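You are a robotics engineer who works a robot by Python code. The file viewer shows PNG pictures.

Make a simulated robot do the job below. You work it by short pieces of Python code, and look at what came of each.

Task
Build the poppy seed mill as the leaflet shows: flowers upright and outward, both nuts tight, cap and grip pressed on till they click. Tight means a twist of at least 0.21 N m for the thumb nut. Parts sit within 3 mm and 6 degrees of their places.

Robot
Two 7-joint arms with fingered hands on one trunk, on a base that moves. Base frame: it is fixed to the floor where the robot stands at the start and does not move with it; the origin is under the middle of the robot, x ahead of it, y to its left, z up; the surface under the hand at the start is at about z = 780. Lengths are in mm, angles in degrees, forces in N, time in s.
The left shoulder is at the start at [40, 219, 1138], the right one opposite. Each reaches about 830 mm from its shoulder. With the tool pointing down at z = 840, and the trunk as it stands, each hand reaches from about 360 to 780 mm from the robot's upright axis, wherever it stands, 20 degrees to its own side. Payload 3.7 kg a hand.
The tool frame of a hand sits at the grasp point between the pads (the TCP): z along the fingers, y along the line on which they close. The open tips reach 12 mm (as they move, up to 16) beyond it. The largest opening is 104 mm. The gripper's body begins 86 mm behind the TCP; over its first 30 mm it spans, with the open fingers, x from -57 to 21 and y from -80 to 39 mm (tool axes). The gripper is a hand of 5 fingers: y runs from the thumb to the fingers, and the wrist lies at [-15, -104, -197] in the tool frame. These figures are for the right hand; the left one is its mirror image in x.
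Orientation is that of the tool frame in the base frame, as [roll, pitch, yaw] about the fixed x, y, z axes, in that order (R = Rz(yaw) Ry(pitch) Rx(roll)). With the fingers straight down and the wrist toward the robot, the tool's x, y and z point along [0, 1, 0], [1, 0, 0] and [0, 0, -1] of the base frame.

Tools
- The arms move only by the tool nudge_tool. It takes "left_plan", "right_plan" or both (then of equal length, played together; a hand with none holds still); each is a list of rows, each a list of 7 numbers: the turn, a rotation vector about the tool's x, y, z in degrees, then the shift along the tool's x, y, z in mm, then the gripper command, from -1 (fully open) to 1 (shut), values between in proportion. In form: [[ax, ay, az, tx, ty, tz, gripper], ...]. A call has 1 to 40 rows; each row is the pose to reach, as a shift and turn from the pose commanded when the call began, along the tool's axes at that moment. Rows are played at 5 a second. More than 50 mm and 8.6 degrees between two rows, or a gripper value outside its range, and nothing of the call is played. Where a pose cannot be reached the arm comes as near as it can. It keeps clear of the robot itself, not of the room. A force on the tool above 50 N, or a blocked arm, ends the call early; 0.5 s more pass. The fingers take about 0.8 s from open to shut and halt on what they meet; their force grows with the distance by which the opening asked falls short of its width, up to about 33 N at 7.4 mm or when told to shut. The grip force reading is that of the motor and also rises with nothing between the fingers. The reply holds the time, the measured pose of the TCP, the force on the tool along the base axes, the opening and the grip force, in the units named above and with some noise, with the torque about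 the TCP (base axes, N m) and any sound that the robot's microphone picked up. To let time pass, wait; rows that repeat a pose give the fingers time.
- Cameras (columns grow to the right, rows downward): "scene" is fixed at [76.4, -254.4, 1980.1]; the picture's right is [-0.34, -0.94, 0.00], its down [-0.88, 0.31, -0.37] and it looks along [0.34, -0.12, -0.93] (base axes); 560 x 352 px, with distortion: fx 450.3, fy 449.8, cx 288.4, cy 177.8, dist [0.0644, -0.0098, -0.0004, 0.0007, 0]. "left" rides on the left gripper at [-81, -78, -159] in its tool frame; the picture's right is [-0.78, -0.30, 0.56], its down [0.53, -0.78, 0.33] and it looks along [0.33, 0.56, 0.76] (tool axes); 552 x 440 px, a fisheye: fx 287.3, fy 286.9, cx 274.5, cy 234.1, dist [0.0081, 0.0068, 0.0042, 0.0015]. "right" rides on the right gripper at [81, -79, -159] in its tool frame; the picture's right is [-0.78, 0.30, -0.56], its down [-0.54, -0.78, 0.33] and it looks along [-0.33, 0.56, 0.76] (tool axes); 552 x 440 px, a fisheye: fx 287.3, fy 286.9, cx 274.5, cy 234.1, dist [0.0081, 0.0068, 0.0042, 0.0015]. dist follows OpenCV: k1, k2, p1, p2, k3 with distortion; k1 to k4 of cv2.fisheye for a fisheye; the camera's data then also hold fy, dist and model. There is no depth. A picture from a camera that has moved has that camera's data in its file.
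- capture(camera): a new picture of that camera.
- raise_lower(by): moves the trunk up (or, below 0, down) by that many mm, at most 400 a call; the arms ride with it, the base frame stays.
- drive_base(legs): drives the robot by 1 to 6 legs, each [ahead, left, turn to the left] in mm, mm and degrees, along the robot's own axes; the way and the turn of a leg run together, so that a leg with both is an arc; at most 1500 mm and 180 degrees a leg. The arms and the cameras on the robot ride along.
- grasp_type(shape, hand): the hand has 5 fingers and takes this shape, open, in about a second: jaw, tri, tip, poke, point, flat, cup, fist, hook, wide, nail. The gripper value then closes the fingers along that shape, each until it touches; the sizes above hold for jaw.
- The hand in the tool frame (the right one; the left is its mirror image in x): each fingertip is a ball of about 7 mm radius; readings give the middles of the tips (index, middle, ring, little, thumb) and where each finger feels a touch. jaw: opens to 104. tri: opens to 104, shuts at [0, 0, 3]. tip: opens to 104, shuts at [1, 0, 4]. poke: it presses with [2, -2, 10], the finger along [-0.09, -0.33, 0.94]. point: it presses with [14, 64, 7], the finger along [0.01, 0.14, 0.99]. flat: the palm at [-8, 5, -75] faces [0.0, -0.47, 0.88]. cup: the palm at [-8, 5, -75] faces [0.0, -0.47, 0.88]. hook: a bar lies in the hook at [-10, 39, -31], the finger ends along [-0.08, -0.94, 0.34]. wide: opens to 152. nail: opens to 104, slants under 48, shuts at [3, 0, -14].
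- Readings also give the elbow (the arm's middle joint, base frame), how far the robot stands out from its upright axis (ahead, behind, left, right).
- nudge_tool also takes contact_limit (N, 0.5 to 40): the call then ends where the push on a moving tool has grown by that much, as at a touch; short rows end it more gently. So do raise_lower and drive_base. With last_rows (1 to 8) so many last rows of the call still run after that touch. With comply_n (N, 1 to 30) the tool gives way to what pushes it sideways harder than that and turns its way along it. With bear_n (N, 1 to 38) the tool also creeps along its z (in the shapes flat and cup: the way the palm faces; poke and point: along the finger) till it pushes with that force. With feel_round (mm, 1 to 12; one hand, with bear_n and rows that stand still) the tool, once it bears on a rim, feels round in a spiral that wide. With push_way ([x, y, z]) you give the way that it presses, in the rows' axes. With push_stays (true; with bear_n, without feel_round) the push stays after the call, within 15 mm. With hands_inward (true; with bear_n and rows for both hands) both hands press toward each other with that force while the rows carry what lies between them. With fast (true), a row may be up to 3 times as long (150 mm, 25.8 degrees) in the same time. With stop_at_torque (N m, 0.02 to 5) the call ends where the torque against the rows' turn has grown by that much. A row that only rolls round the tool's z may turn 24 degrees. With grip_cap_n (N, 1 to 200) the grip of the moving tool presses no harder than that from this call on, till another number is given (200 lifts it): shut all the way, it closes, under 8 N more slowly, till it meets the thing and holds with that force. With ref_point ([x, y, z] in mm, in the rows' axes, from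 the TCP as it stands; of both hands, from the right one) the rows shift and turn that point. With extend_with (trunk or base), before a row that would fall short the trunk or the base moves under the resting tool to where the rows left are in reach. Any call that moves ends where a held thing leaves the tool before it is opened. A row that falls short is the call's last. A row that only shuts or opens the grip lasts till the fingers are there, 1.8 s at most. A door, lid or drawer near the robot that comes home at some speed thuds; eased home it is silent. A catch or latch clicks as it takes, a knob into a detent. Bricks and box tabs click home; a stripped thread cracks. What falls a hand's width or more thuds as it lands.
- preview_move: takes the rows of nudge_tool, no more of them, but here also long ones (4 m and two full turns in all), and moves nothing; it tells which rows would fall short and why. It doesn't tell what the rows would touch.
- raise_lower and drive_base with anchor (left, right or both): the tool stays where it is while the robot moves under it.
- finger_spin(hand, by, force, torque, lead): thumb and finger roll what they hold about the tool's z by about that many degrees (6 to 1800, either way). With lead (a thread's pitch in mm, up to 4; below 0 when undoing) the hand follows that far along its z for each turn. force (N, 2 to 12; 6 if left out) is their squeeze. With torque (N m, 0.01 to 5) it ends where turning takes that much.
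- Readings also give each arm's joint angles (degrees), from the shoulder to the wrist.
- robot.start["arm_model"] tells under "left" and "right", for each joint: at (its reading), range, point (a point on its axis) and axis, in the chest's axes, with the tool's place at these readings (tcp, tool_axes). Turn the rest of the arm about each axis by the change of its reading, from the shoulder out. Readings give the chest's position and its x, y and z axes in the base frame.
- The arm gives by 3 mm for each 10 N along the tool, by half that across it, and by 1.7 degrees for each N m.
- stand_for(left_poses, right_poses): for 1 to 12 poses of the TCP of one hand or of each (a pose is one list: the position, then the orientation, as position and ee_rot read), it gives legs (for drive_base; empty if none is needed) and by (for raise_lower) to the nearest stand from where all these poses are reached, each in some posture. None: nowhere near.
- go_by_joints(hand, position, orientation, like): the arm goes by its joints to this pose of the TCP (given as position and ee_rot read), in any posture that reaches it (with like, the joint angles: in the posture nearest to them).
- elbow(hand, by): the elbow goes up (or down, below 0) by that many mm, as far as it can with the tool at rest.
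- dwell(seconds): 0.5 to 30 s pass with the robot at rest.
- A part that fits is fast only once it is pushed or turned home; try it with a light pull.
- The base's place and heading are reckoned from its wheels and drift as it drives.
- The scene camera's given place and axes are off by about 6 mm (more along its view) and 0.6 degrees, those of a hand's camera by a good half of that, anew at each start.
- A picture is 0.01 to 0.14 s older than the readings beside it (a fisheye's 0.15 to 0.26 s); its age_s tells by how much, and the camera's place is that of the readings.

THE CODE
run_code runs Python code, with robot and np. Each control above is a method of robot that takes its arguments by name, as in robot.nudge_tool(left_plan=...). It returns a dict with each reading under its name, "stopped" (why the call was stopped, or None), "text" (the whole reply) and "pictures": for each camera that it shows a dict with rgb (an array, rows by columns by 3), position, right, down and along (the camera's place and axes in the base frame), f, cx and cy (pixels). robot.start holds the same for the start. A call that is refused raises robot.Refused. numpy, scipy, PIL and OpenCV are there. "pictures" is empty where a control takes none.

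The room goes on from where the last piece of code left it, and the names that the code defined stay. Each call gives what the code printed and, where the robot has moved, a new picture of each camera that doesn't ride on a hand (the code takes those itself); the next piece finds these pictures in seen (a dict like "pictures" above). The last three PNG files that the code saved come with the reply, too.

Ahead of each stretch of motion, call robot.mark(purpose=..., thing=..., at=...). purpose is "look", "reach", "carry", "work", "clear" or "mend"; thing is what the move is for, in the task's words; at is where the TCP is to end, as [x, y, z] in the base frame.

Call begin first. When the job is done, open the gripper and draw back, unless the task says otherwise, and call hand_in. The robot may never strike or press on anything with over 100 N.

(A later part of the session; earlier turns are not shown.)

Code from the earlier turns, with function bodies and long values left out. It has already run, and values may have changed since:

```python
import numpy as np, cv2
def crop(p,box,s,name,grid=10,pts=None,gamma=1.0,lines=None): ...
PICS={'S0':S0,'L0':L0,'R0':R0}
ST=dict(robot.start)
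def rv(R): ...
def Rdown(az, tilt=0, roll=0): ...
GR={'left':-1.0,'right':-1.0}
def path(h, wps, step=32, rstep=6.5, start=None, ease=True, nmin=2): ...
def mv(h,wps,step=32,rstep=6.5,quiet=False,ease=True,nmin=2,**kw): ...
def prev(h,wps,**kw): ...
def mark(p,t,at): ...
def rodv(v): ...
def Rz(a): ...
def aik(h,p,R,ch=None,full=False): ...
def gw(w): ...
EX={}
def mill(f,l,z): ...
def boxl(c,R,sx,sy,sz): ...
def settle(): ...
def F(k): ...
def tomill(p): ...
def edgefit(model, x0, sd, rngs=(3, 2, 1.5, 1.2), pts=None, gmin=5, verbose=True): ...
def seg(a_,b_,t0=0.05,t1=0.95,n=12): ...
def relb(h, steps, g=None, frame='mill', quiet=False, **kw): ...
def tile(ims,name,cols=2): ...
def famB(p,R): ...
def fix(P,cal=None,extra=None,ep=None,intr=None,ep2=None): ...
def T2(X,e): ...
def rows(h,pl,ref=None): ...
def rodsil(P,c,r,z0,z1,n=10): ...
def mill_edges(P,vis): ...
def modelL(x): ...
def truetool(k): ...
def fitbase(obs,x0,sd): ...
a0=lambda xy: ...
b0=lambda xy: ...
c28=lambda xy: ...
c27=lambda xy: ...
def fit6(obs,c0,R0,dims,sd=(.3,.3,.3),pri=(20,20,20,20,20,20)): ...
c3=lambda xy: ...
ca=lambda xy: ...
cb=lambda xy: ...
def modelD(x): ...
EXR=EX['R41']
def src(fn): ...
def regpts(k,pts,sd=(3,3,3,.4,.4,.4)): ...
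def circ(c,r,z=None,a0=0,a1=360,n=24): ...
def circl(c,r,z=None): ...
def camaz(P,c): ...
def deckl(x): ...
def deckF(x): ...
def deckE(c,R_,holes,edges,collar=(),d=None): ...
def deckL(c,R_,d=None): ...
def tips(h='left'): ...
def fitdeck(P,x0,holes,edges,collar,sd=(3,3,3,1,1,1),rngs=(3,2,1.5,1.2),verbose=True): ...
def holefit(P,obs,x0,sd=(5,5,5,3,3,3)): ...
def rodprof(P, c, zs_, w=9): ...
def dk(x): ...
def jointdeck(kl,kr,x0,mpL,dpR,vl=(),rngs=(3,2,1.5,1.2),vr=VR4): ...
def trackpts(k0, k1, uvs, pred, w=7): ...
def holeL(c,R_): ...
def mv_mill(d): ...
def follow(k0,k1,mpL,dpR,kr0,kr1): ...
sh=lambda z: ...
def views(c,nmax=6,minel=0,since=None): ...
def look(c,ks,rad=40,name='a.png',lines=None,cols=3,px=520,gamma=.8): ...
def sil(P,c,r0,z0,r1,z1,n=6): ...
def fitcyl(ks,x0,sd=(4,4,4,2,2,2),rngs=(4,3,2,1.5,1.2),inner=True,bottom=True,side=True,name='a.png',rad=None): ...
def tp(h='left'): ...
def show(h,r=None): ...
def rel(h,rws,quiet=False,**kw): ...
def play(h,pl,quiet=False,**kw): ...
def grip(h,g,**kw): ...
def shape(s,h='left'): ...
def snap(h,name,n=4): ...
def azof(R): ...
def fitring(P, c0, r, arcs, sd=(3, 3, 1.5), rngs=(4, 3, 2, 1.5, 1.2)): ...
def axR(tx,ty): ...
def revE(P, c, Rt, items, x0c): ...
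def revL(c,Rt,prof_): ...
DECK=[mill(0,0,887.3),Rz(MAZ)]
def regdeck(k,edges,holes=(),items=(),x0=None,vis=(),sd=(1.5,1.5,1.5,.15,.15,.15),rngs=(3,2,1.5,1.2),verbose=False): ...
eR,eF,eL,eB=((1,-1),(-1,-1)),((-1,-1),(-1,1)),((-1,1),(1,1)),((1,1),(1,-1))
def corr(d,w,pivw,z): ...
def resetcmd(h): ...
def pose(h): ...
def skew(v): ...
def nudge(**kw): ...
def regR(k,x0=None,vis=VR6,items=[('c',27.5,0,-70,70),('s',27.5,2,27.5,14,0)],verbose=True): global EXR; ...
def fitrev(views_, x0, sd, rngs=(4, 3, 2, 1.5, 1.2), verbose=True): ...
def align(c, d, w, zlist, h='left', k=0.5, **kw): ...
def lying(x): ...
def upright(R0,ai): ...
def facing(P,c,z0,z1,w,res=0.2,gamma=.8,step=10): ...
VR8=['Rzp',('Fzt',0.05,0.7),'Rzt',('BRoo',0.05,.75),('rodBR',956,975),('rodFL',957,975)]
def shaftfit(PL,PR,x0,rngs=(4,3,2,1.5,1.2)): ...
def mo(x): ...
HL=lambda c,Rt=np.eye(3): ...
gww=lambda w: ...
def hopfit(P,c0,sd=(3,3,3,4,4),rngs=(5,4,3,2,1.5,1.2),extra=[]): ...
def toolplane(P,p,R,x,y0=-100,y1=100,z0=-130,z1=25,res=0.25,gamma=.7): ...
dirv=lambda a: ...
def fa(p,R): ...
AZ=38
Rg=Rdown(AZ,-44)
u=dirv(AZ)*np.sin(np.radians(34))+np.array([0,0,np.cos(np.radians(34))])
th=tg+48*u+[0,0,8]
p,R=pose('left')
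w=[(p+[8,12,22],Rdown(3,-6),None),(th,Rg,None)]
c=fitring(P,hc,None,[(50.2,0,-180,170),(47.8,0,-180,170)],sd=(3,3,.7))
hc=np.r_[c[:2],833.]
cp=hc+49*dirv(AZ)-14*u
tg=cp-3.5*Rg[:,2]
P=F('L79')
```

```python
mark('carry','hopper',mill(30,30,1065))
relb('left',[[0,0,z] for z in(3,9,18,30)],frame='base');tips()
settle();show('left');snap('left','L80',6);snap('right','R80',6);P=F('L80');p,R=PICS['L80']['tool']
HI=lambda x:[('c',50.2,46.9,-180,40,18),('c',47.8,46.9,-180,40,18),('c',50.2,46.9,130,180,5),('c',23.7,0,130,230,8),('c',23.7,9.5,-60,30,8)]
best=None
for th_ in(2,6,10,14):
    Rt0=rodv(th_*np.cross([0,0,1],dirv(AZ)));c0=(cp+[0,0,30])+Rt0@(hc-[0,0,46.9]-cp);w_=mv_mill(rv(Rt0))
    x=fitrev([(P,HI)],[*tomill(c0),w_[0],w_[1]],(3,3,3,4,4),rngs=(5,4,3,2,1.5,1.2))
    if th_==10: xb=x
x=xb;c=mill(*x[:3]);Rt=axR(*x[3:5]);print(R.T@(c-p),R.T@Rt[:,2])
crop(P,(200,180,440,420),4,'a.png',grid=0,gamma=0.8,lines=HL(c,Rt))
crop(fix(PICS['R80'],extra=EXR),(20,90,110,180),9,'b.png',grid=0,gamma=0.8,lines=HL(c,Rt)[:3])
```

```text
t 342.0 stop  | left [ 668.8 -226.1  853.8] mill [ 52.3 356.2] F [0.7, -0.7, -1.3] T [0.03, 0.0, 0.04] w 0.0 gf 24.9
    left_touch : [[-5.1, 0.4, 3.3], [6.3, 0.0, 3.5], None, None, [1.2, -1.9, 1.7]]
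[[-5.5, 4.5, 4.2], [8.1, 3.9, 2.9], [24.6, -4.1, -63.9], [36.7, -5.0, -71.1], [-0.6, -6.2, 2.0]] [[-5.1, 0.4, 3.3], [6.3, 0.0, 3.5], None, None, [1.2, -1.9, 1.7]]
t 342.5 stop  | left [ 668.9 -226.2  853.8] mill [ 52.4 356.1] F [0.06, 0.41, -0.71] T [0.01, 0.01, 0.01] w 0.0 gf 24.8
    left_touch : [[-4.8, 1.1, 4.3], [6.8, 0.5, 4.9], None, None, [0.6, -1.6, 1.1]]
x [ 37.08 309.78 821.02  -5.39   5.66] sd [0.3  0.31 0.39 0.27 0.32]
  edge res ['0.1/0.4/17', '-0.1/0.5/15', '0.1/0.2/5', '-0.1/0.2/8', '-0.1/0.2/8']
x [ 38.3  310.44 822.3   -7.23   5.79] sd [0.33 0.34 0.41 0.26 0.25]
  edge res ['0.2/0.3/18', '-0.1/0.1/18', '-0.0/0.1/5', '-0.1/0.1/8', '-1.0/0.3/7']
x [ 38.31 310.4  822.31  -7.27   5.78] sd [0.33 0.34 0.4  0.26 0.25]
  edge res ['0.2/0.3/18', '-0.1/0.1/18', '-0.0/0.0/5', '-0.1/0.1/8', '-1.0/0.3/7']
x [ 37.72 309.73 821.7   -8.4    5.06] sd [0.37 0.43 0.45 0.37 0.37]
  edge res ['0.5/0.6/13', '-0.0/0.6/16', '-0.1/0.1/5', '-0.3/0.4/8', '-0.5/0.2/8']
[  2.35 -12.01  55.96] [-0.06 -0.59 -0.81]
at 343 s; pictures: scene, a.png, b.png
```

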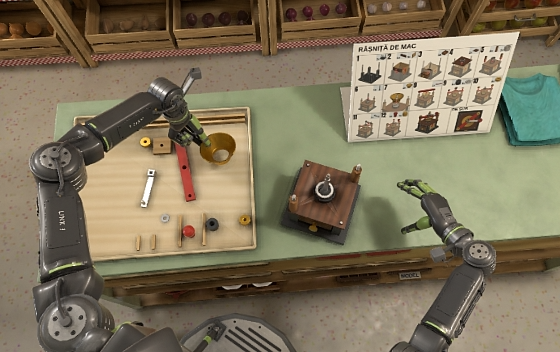

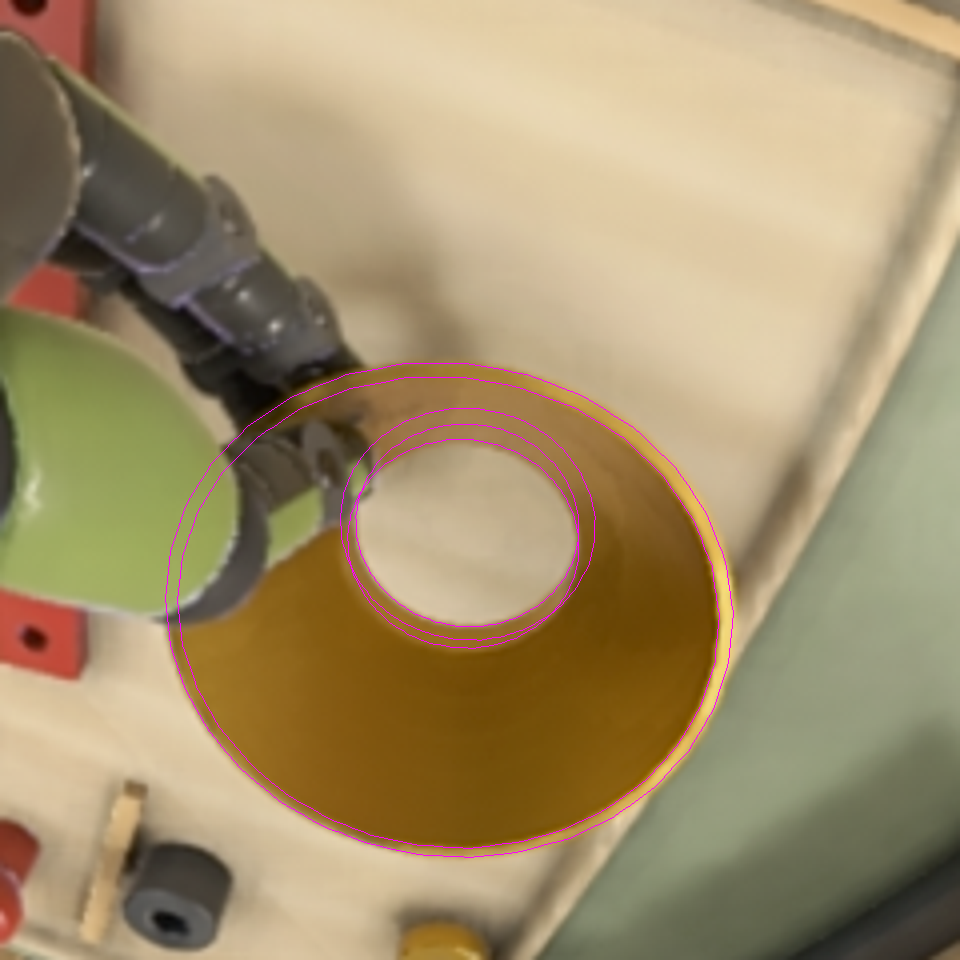

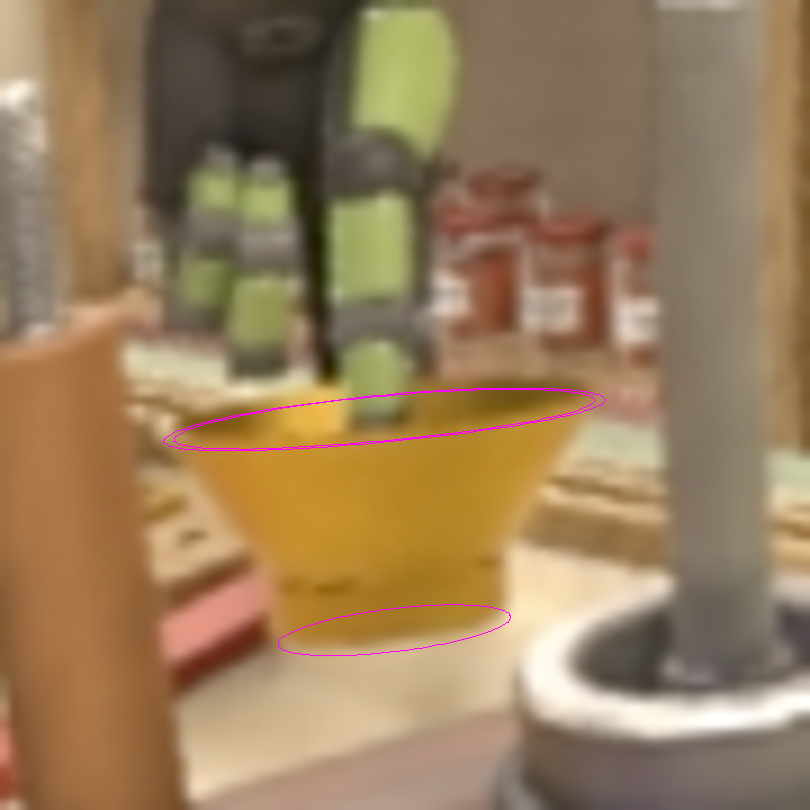

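```python
x=fitrev([(P,HI)],[38.3,310.4,822.3,-7.25,5.8],(3,3,3,4,4),rngs=(2,1.5,1.2),verbose=False);c=mill(*x[:3]);Rt=axR(*x[3:5])
fi=R.T@(c-p);ai=R.T@Rt[:,2]
R2=upright(Rdown(26,-35),ai);at=lambda c,R_:np.array(c,float)-R_@fi
R1=upright(Rdown(34,-35),ai)
w=[(at([600,-290,900],R1),R1,None),(at([505,-395,1015],R2),R2,None),(at(mill(6,10,1036),R2),R2,None),(at(mill(0,0,1005),R2),R2,None),(at(mill(0,0,924),R2),R2,None)]
prev('left',w);print([fa(a[0],a[1]) for a in w])
pl=path('left',w,step=26);print(np.array([tomill(q[0]+q[1]@fi) for q in pl[-13:]]).round().tolist())
```

```text
20 every row is in reach
left fingertips at the last pose, as now bent (base frame): [[451.0, -461.0, 958.0], [445.0, -449.0, 958.0], [466.0, -415.0, 1017.0], [462.0, -404.0, 1022.0], [440.0, -459.0, 966.0]]
[(37, [96, 53, -104, 77, -87, 78, -71]), (31, [114, 32, -116, 70, -69, 83, -69]), (30, [115, 16, -117, 61, -63, 83, -63]), (33, [111, 17, -113, 64, -68, 82, -59]), (37, [99, 19, -107, 66, -79, 78, -56])]
[[29.0, 145.0, 1006.0], [26.0, 121.0, 1016.0], [22.0, 92.0, 1023.0], [18.0, 61.0, 1029.0], [13.0, 34.0, 1034.0], [8.0, 15.0, 1036.0], [3.0, 5.0, 1029.0], [0.0, 0.0, 1005.0], [0.0, 0.0, 987.0], [0.0, 0.0, 970.0], [0.0, 0.0, 954.0], [0.0, 0.0, 939.0], [0.0, 0.0, 924.0]]
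at 343 s; pictures: scene
```

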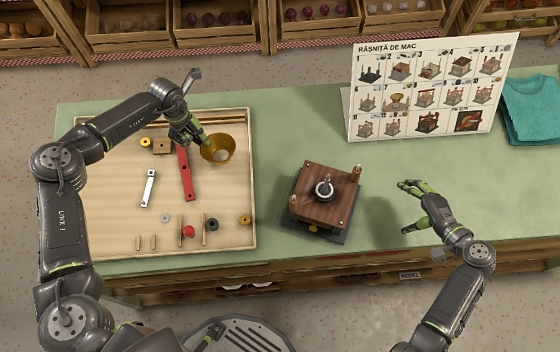

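```python
mark('carry','hopper',w[-1][0])
play('left',pl);tips()
settle();snap('left','L81',6);snap('right','R81',6);P=F('L81');p,R=PICS['L81']['tool'];c=p+R@fi;print(tomill(c))
crop(P,(180,150,480,440),3,'a.png',grid=0,gamma=0.8,lines=deckL(*DECK)[:1]+HL(c))
crop(fix(PICS['R81'],extra=EXR),(30,70,180,220),6,'b.png',grid=0,gamma=0.8,lines=deckL(*DECK)[:2]+HL(c)[:3])
```

```text
t 348.5 stop  | left [ 446.8 -456.3  962.9] mill [17.3 38.2] F [-0.2, -0.6, -0.5] T [0.03, 0.0, -0.02] w 0.0 gf 24.2
    left_touch : [[-7.5, -2.0, 3.3], [11.2, 0.9, 4.5], None, None, [2.3, -0.6, 2.0]]
[[-8.8, 2.7, 3.2], [10.9, 5.6, 3.7], [24.6, -4.1, -63.9], [36.7, -5.0, -71.1], [3.3, -6.4, 1.6]] [[-7.5, -2.0, 3.3], [11.2, 0.9, 4.5], None, None, [2.3, -0.6, 2.0]]
[  0.16  -0.04 925.82]
at 349 s; pictures: scene, a.png, b.png
```

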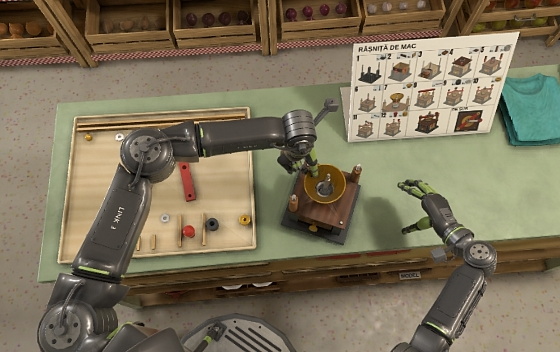

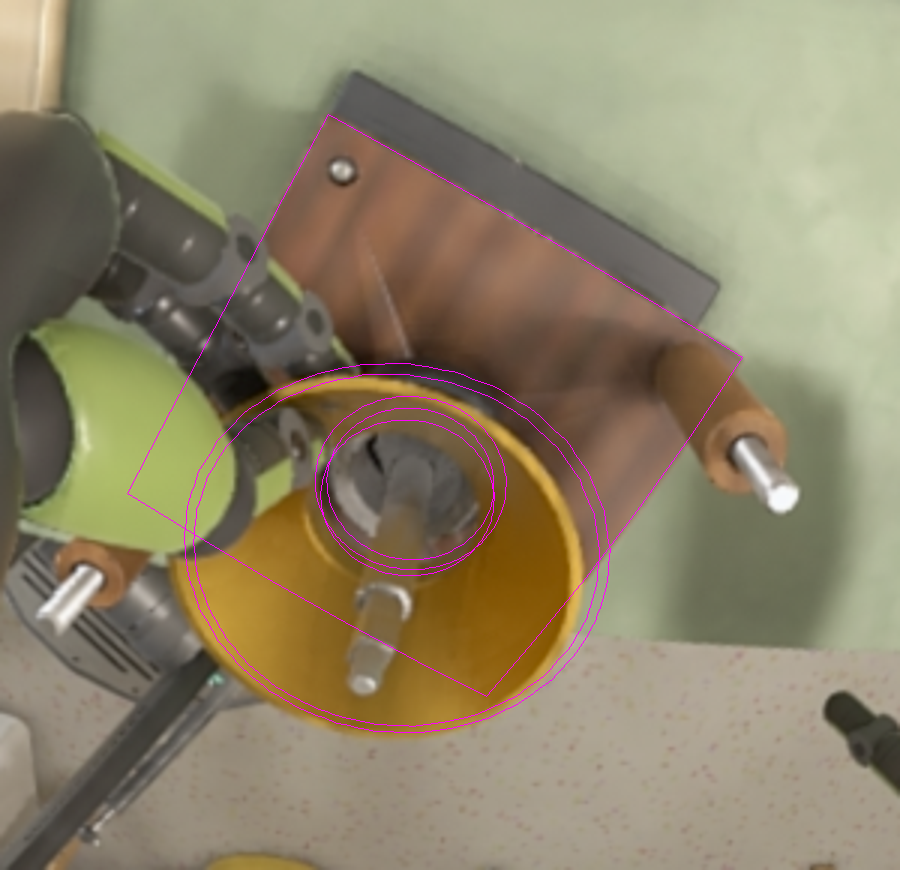

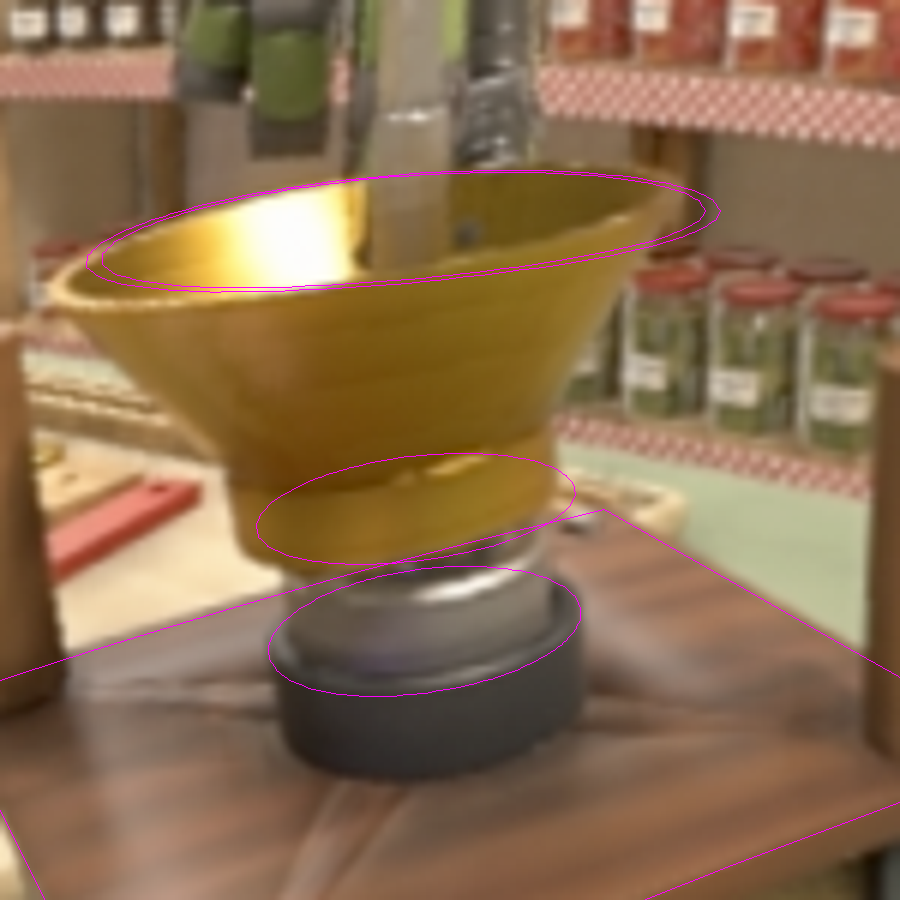

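```python
RI=[('c',27.5,0,-70,70),('s',27.5,2,27.5,14,0)]
PR=regR('R81',vis=VR8,verbose=False)
EL2=[(*eB,.05,.95),(*eL,.75,.97),(*eR,.03,.1),(*eR,.3,.45)]
PL=regdeck('L81',EL2,[(1,1)],[],vis=[('rodBR',957,975),('rodFL',957,975),('Bzp',.1,.9)],verbose=True,sd=(2,2,2,.2,.2,.2))
HIL=lambda x:[('c',50.2,46.9,-180,30,18),('c',47.8,46.9,-180,30,18),('c',50.2,46.9,130,180,5),('c',23.7,0,190,250,6),('c',23.7,0,110,150,6)]
HIR=lambda x:[('c',27.1,0,-80,80),('s',27.1,1,27.1,9,0),('s',30,17,48,43.6,0),('c',50.2,46.9,110,160,6),('c',50.2,46.9,200,250,6)]
def hopfit2(x0,rngs=(6,5,4,3,2,1.5,1.2)): return fitrev([(PL,HIL),(PR,HIR)],x0,(4,4,3,5,5),rngs=rngs)
x=hopfit2([-1.5,3,925.5,-1,-5]);c=mill(*x[:3]);Rt=axR(*x[3:5])
def showhop():
    a=crop(PL,(220,240,400,420),5,None,grid=0,gamma=0.8,lines=deckL(*DECK)[:1]+HL(c,Rt));b=crop(PR,(30,70,180,220),6,None,grid=0,gamma=0.8,lines=deckL(*DECK)[:2]+HL(c,Rt)[:3]);tile([a,b],'a.png',2)
showhop()
```

```text
x [ 1.41  0.28  0.65 -0.03 -0.36 -0.31] sd [0.62 0.47 0.56 0.1  0.14 0.08]
  edge res ['0.1/0.2/12', '0.2/0.2/6', '-0.1/0.5/10', '0.3/0.2/10', '0.2/0.5/10', '-0.4/0.6/12', '0.1/0.6/14', '0.1/0.4/14', '-0.1/0.2/3', '-0.1/0.1/14']
x [ -3.18   1.25 925.15  -2.44  -3.35] sd [0.14 0.15 0.12 0.21 0.15]
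  edge res ['0.2/0.3/18', '-0.1/0.3/17', '0.3/0.4/5', '-0.0/0.2/4', '-0.1/0.1/6', '0.1/0.4/12', '-0.4/0.1/8', '0.5/0.2/8', '-0.2/0.5/7', '0.6/0.7/8', '0.2/0.5/6', '0.7/0.7/6']
at 349 s; pictures: a.png
```

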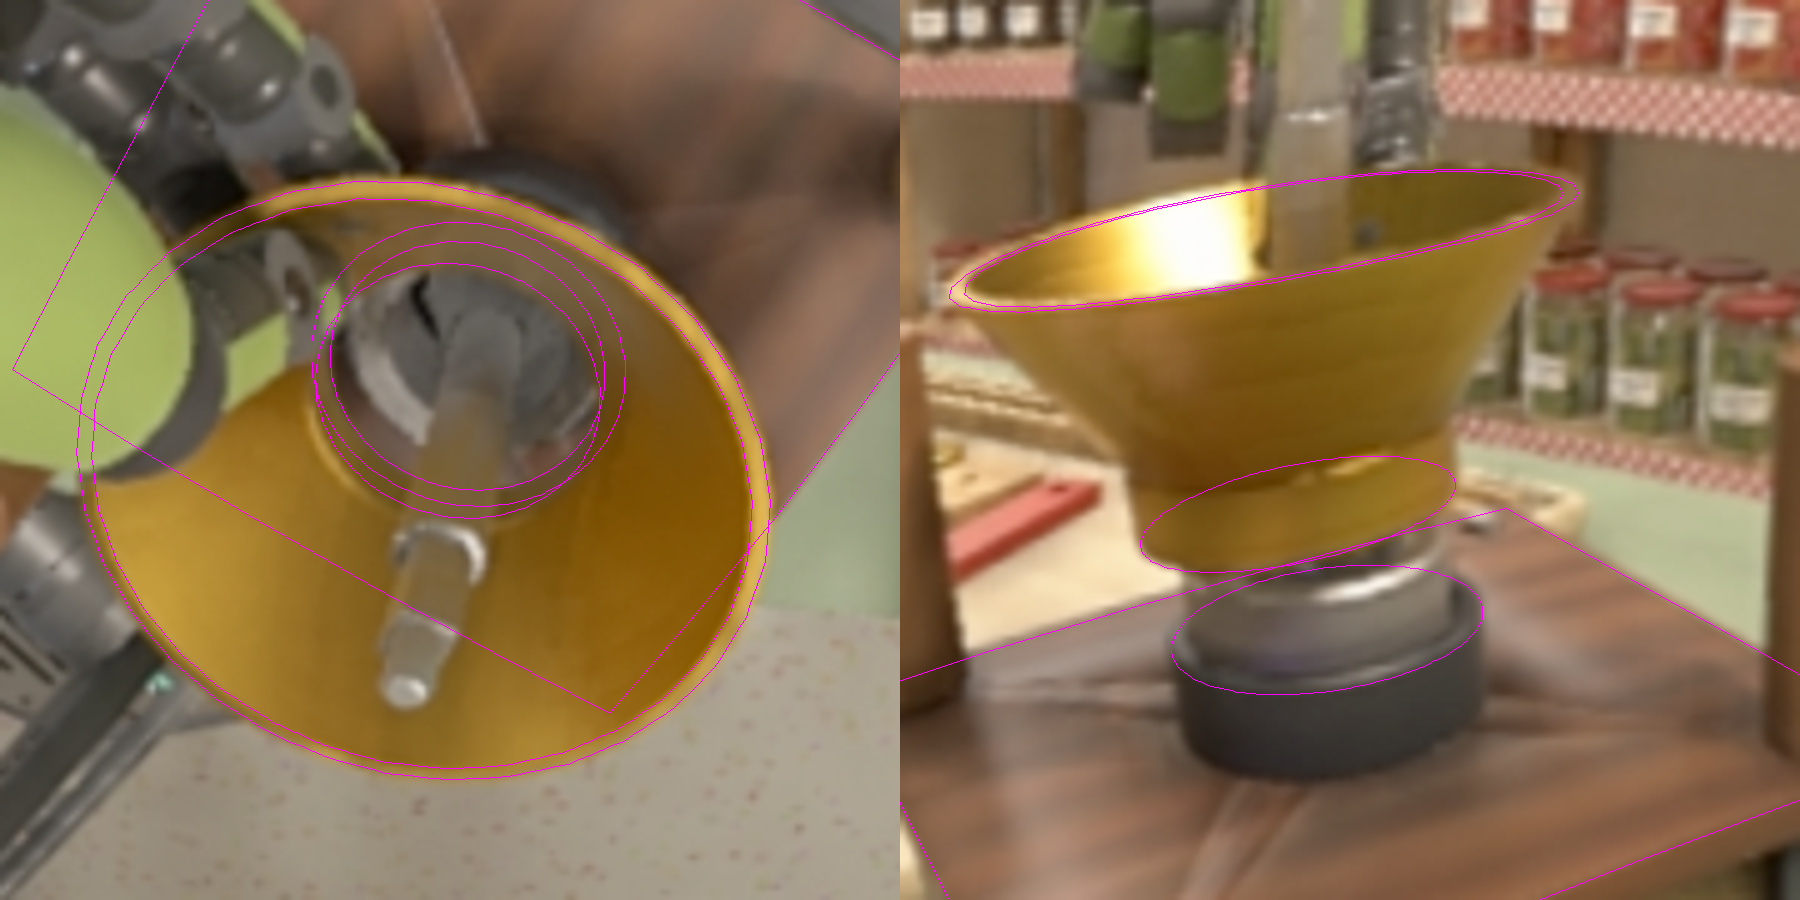

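```python
mark('carry','hopper',tp()[0]+[0,0,-21])
p0,R0_=tp();pv=mv_mill(c-p0);wv=np.array([2.44,3.35,0])
relb('left',[corr((2.7*k,-1.0*k),wv*k,pv,-4.5*k*k) for k in(.5,1)],grip_cap_n=17);tips()
settle();snap('left','L82',6);snap('right','R82',6)
PR=regR('R82',vis=VR8,verbose=False)
PL=regdeck('L82',EL2,[(1,1)],[],vis=[('rodBR',957,975),('rodFL',957,975),('Bzp',.1,.9)],verbose=True,sd=(2,2,2,.2,.2,.2),x0=EX['L81'])
x=hopfit2([-.5,0.3,920.6,0,0]);c=mill(*x[:3]);Rt=axR(*x[3:5]);showhop()
xr=fitrev([(PR,lambda x:[('s',22.55,-9,22.55,-3,0)]),(fix(PICS['R76'],extra=EX['R76']),lambda x:[('c',22.55,0,-170,170,20),('s',22.55,-9,22.55,-3,0)]),(F('L75'),lambda x:[('c',22.55,0,-150,140,20),('c',16.05,0,-140,140,20)])][:2],[-.5,.3,917.4,0,0],(1,1,1,.01,.01),rngs=(2,1.5))
```

```text
t 349.8 stop  | left [ 450.1 -462.5  959.2] mill [23.8 35.3] F [-1.1, 0.1, -1.7] T [0.02, -0.1, -0.01] w 0.0 gf 17.1
    left_touch : [[-7.4, 0.2, 3.7], [9.1, 0.3, 4.2], None, None, [1.3, -1.0, 2.1]]
[[-9.1, 5.3, 5.0], [9.3, 5.3, 4.5], [24.6, -4.1, -63.9], [36.7, -5.0, -71.1], [1.0, -5.2, 1.7]] [[-7.4, 0.2, 3.7], [9.1, 0.3, 4.2], None, None, [1.3, -1.0, 2.1]]
x [ 1.82  0.6   0.59 -0.1  -0.41 -0.22] sd [0.57 0.52 0.48 0.11 0.13 0.07]
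  edge res ['0.1/0.3/12', '0.1/0.2/8', '-0.1/0.2/10', '0.3/0.1/10', '-0.2/0.1/10', '-0.3/0.6/12', '0.4/0.8/14', '-0.1/0.3/14', '-0.2/0.3/6', '0.1/0.1/14']
x [  0.29   1.4  918.12   6.52   3.93] sd [0.14 0.16 0.12 0.23 0.17]
  edge res ['0.4/0.3/18', '-0.1/0.3/17', '0.1/0.2/5', '-0.7/0.3/6', '-0.4/0.5/6', '0.1/0.2/12', '-0.4/0.0/8', '0.1/0.3/8', '-0.3/0.7/8', '0.2/0.3/7', '0.5/0.8/6', '0.1/0.7/6']
x [ -1.28  -0.22 917.36   0.    -0.  ] sd [0.35 0.83 0.38 0.01 0.01]
  edge res ['-0.4/0.2/8', '0.5/0.4/6', '0.3/0.6/20', '-0.3/0.2/8', '0.5/1.1/8']
at 350 s; pictures: scene, a.png
```

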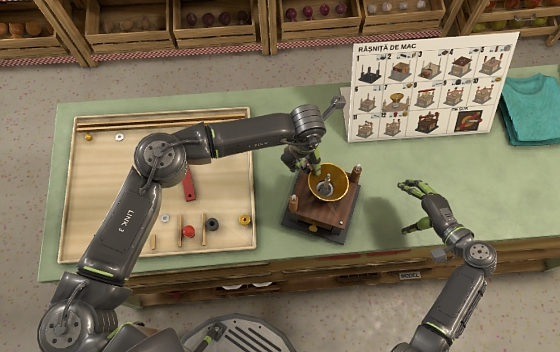

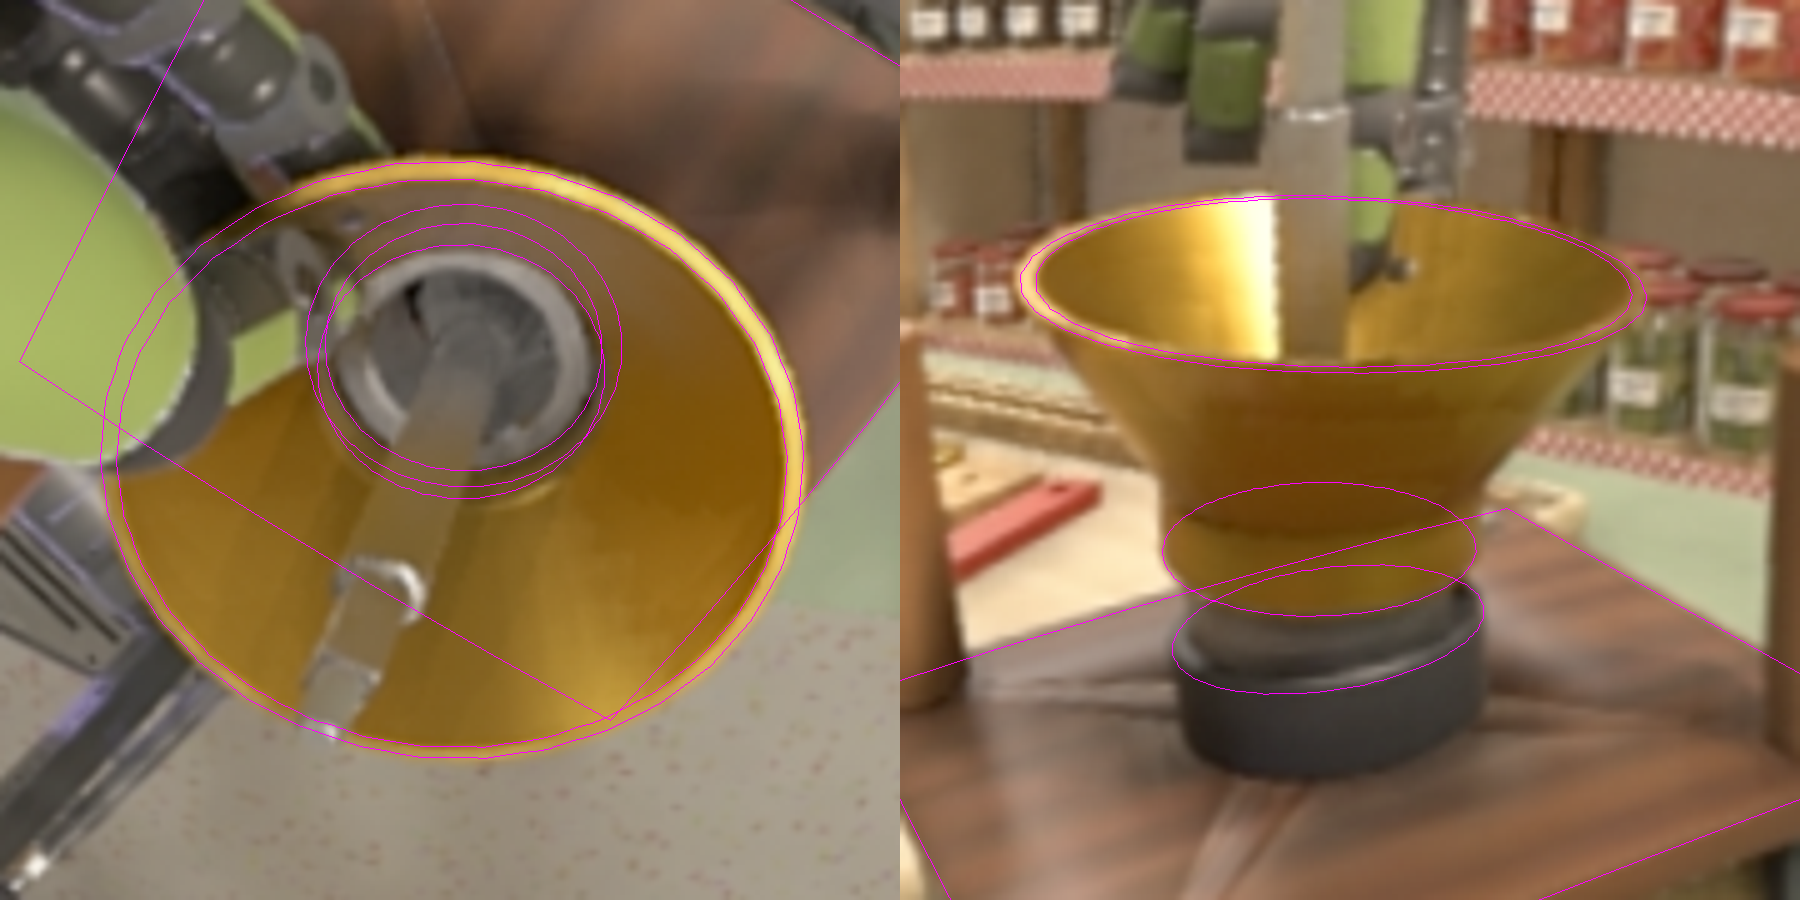

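```python
p0,R0_=tp();pv=mv_mill(c-p0);wv=np.array([-6.3,-3.8,0]);d=np.array([-1.1,-1.3])
st=[corr(d*a,wv*b,pv,z) for a,b,z in[(.8,.25,-.3),(1,.55,-1),(1,.85,-2),(1,1,-3.5),(1,1,-5.5),(1,1,-8),(1,1,-10.5),(1,1,-13),(1,1,-15)]]
r=relb('left',st,contact_limit=3);tips()
settle();snap('left','L83',6);snap('right','R83',6)
PR=regR('R83',vis=VR8,verbose=False)
PL=regdeck('L83',EL2,[(1,1)],[],vis=[('rodBR',957,975),('rodFL',957,975),('Bzp',.1,.9)],verbose=True,sd=(2,2,2,.2,.2,.2),x0=EX['L82'])
x=hopfit2([-.7,0.2,905,0,0]);c=mill(*x[:3]);Rt=axR(*x[3:5]);showhop()
```

```text
t 352.8 stop stopped in row 9 (left hand): the force on the tool changed by as much | left [ 448.5 -456.1  945.1] mill [18.6 39.4] F [-0.6, 0.5, -0.3] T [0.06, -0.04, -0.02] w 0.0 gf 17.4
    left_touch : [[-8.9, 0.3, 3.3], [9.1, 0.0, 3.0], None, None, [0.6, -2.0, 2.2]]
[[-8.5, 3.8, 3.7], [9.8, 3.6, 2.8], [24.6, -4.1, -63.9], [36.7, -5.0, -71.1], [0.3, -7.2, 2.3]] [[-8.9, 0.3, 3.3], [9.1, 0.0, 3.0], None, None, [0.6, -2.0, 2.2]]
x [ 3.45 -0.31  0.8  -0.15 -0.44 -0.1 ] sd [0.57 0.39 0.51 0.09 0.13 0.07]
  edge res ['0.1/0.1/12', '-0.0/0.2/10', '0.1/0.3/10', '0.2/0.2/10', '-0.1/0.3/10', '-0.3/0.6/12', '0.1/0.5/14', '-0.0/0.2/13', '0.1/0.2/6', '-0.0/0.1/14']
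x [ -1.2    0.51 907.24   0.38  -0.19] sd [0.17 0.17 0.11 0.22 0.19]
  edge res ['0.4/0.3/17', '-0.1/0.2/17', '-0.5/0.2/4', '-1.9/0.1/2', '0.3/0.9/4', '0.1/0.4/12', '-0.4/0.1/8', '0.4/0.2/8', '0.3/0.6/7', '-0.0/0.3/8', '0.4/0.5/6', '-0.1/0.6/6']
at 353 s; pictures: scene, a.png
```

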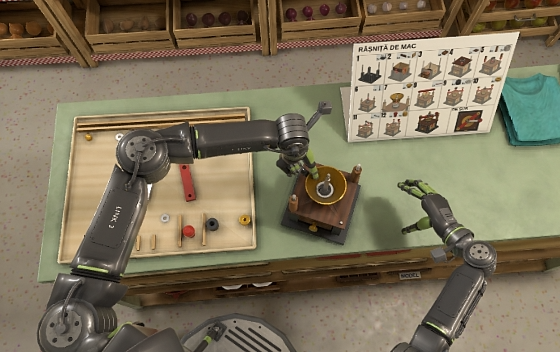

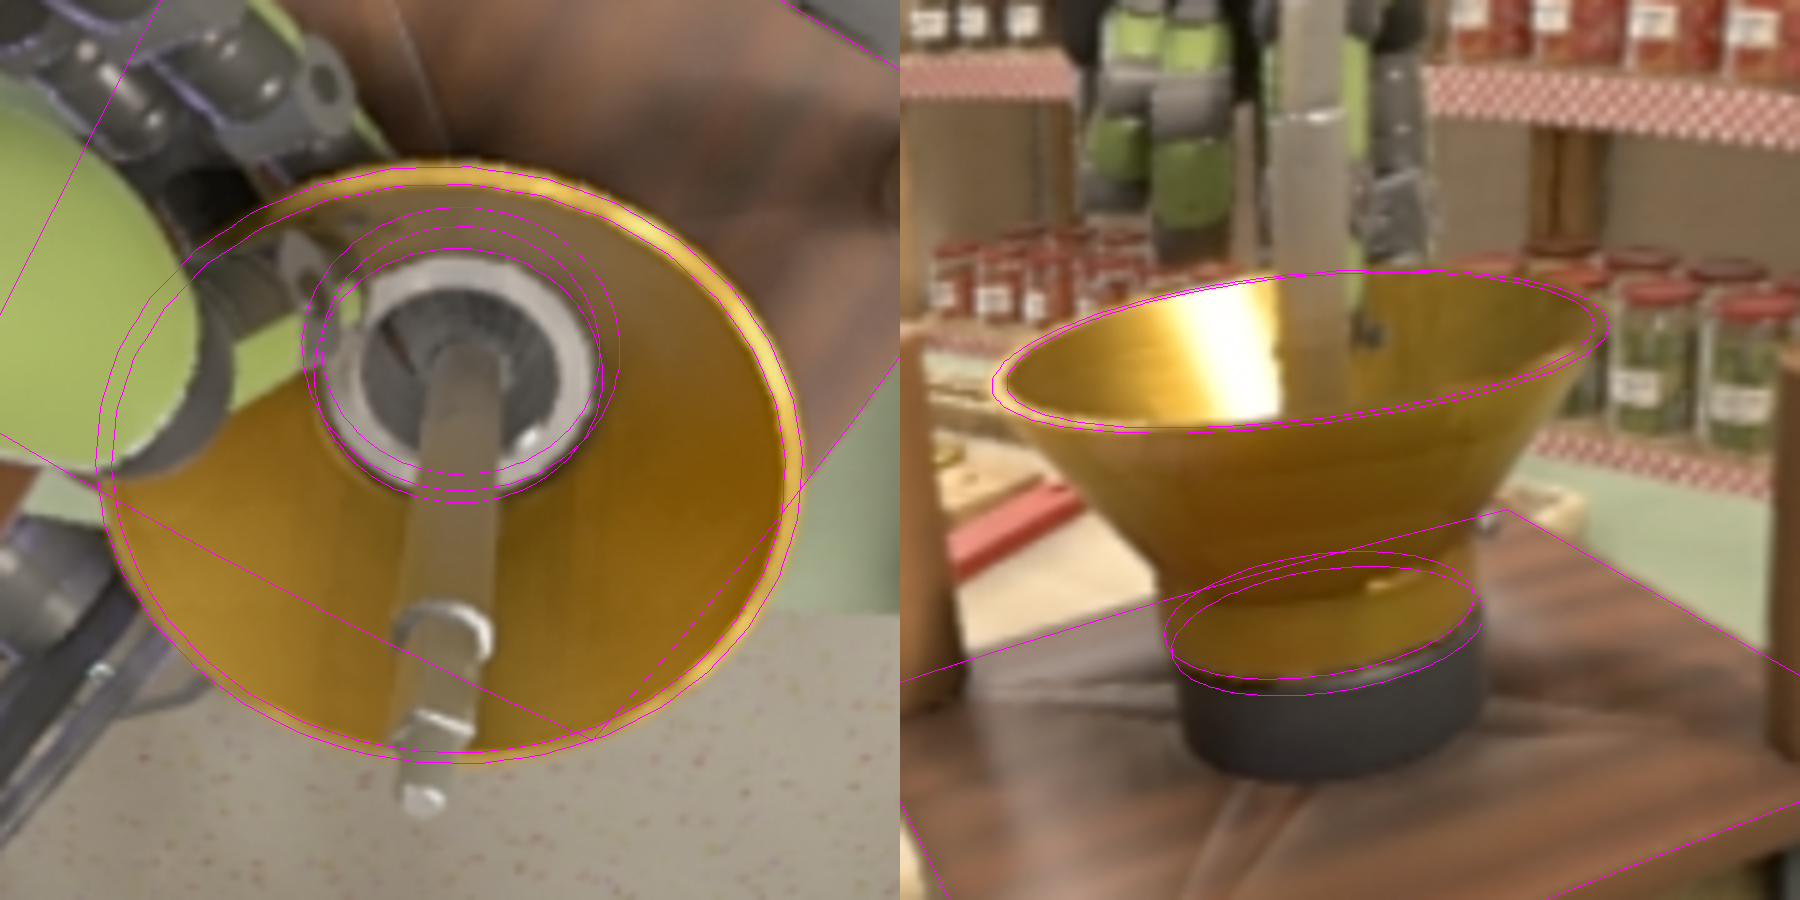

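```python
BRD=dict(hl=102.,hw=13.,t=9.5,hh=89.1,rh=4.6,rm=6.4)
def barE(c,Rb,d,holes=(-1,0,1),sides=(),ends=(),bottom=()):
    T=lambda X:c+np.asarray(X,float)@Rb.T;E=[T(circ([k*d['hh'],0,0],d['rh'] if k else d['rm'],n=12)) for k in holes]
    E+=[T(seg([a*d['hl'],s*d['hw'],0],[b*d['hl'],s*d['hw'],0],0,1,12)) for s,a,b in sides]
    E+=[T(seg([k*d['hl'],-d['hw'],0],[k*d['hl'],d['hw'],0],.15,.85,5)) for k in ends]
    E+=[T(seg([a*d['hl'],s*d['hw'],-d['t']],[b*d['hl'],s*d['hw'],-d['t']],0,1,12)) for s,a,b in bottom]
    return E
def barL(c,Rb,d=None):
    d=d or BRD;return boxl(c-Rb[:,2]*d['t']/2,Rb,2*d['hl'],2*d['hw'],d['t'])+[c+circl([k*d['hh'],0,0],d['rh'] if k else d['rm'])@Rb.T for k in(-1,0,1)]
Qs={k:F(k) for k in['L60','L64','L66','L45','L43']}
def pb(x): return np.array(x[:3]),Rz(x[3]),dict(BRD,hl=x[4],hw=x[5],rh=x[6],rm=x[7],t=x[8])
def mo(x):
    c,Rb,d=pb(x);E=[(Qs['L60'],e) for e in barE(c,Rb,d,(0,1),[(1,-.2,.95),(-1,-.3,.95)],[1])]
    for k in('L64','L66'): E+=[(Qs[k],e) for e in barE(c,Rb,d,(-1,0,1),[(1,-.95,-.4),(1,.4,.9),(-1,-.95,.95)],[1])]
    E+=[(Qs['L45'],e) for e in barE(c,Rb,d,(-1,),[(1,-.95,-.3),(-1,-.95,-.4)],[],[(-1,-.95,-.4)])]
    return E
BR_=edgefit(mo,[645,-143.5,796,-4.7,102,13,4.6,6.4,9.5],[3,3,2,1,3,2,1,1,2],rngs=(4,3,2,1.5,1.2));c,Rb,BRD=pb(BR_)
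look(c,['L60','L64','L45','L43'],115,cols=2,px=700,lines=barL(c,Rb))
for n,cc in(('FL',(-63,63)),('BR',(63,-63))):
    for k in('R76','R83'):
        xs=fitrev([(F(k),lambda x:[('c',10.8,0,-70,70),('c',10.8,0,100,150,5),('c',10.8,0,210,260,5),('s',10.8,-40,10.8,-5,0)])],[*cc,953,0,0],(.5,.5,3,.01,.01),rngs=(3,2,1.5),verbose=False);print(n,k,xs[:3])
```

```text
x [ 646.08 -143.62  794.46   -4.74  102.12   13.24    4.37    6.27    9.15] sd [0.09 0.06 0.19 0.04 0.21 0.06 0.09 0.08 0.4 ]
  edge res ['0.1/0.4/12', '0.1/0.7/12', '-0.0/0.1/12', '-0.0/0.4/11', '0.7/0.1/5', '0.1/0.5/12', '-0.1/0.4/12', '-0.1/0.5/12', '0.5/0.1/12', '0.7/0.1/12', '0.6/0.4/11', '-0.1/0.1/5', '0.0/0.5/12', '-0.1/0.5/12', '-0.1/0.4/12', '-0.4/0.2/12', '-0.4/0.1/12', '-0.3/0.4/11', '-0.6/0.1/5', '-0.1/0.2/12', '0.1/0.1/12', '-0.0/0.1/12', '-0.0/0.1/12']
FL R76 [-63.16  63.05 954.98]
FL R83 [-63.08  63.06 955.15]
BR R76 [ 62.64 -62.6  953.17]
BR R83 [ 62.6  -62.72 953.48]
at 353 s; pictures: a.png
```

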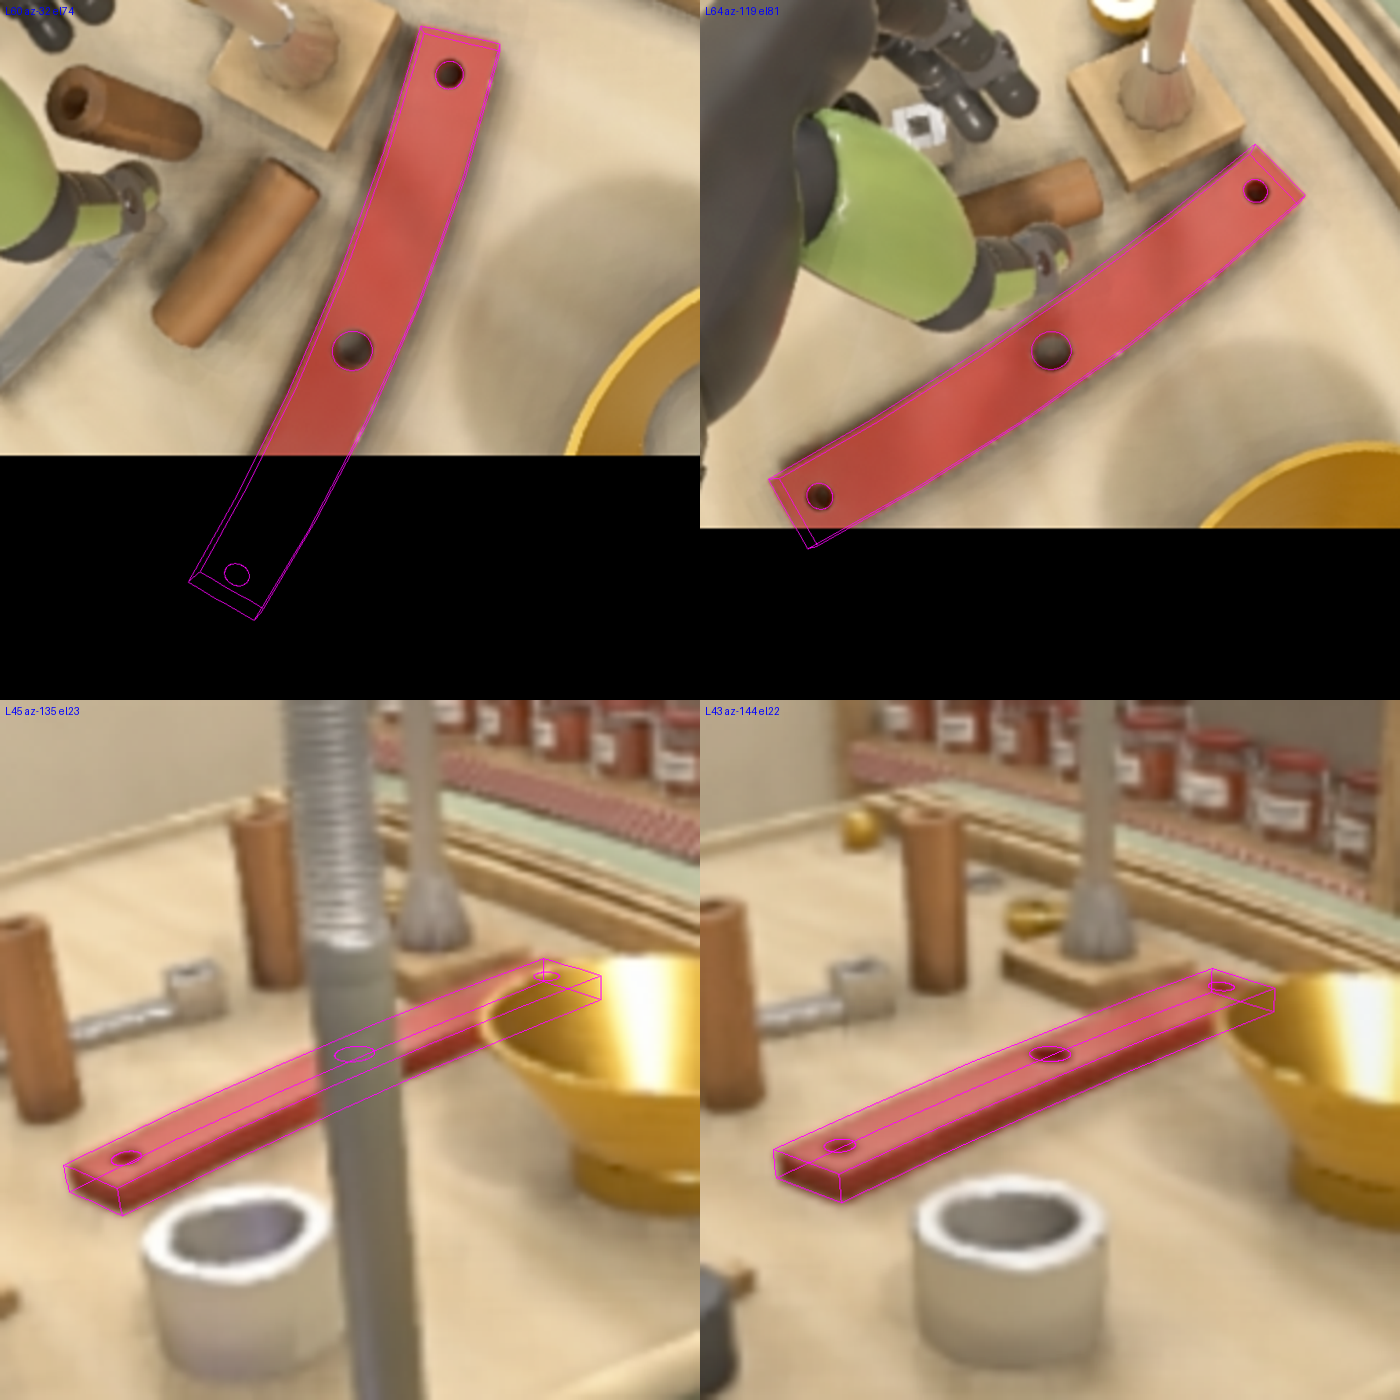

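```python
p,R=pose('left');u=dirv(26)*np.sin(np.radians(34))+np.array([0,0,np.cos(np.radians(34))])
Rg=Rdown(85.3);tg=np.array([BR_[0],BR_[1],798.]);th=tg+[0,0,14]
w=[(p+u*32,R,None),(p+u*55+[25,30,0],Rdown(35,-30),None),(np.array([600,-220,920]),Rdown(72,-10),gw(42)),(th+[0,0,25],Rg,None),(th,Rg,None)]
prev('left',w);print([fa(a[0],a[1]) for a in w[1:]])
mark('clear','hopper',w[1][0])
grip('left',gw(22))
mark('reach','bridge',tg)
mv('left',w,step=30);tips()
settle();snap('left','L84',6);snap('right','R84',6);P=F('L84')
crop(P,(100,80,552,440),2,'b.png',grid=0,gamma=0.8,lines=barL(c,Rb))
PR=regR('R84',vis=VR8,verbose=False)
x=fitrev([(PR,lambda x:HIR(x)+[('c',50.2,46.9,-70,70)])],[-1,0.4,905.5,0,0],(1,1,3,2,2),rngs=(4,3,2,1.5,1.2))
crop(PR,(0,50,220,220),6,'a.png',grid=0,gamma=0.8,lines=deckL(*DECK)[:2]+HL(mill(*x[:3]),axR(*x[3:5]))[:3]+[circl(mill(-63,63,953.5),10.8),circl(mill(63,-63,953.5),10.8)])
```

```text
18 every row is in reach
left fingertips at the last pose, as now bent (base frame): [[654.0, -140.0, 807.0], [635.0, -138.0, 808.0], [620.0, -145.0, 876.0], [608.0, -146.0, 882.0], [643.0, -150.0, 809.0]]
[(31, [107, 22, -115, 67, -74, 84, -52]), (20, [105, 42, -123, 84, -85, 95, -18]), (20, [92, 43, -125, 71, -87, 95, -16]), (22, [89, 42, -124, 69, -89, 93, -16])]
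t 354.8 stop  | left [ 448.4 -456.   945. ] mill [18.5 39.4] F [0.26, 0.46, -0.09] T [0.0, 0.01, -0.01] w 24.3 gf 0.1
t 359.8 stop  | left [ 646.  -142.   811.8] mill [-17.2 408.7] F [-0.6, 0.5, -0.7] T [-0.01, 0.02, 0.03] w 42.4 gf 0.1
[[-9.1, 28.1, 4.3], [9.6, 28.7, 3.2], [24.3, -7.7, -54.9], [35.5, -9.5, -61.8], [-0.7, -29.5, 3.0]] None
x [ -1.34  -1.   907.89   0.42  -0.01] sd [0.3  0.63 0.25 0.19 0.18]
  edge res ['0.2/0.3/12', '-0.4/0.1/8', '0.2/0.1/8', '0.2/0.6/8', '0.2/0.4/8', '0.0/0.4/6', '-0.1/0.7/6', '-0.1/0.2/12']
at 360 s; pictures: scene, b.png, a.png
```

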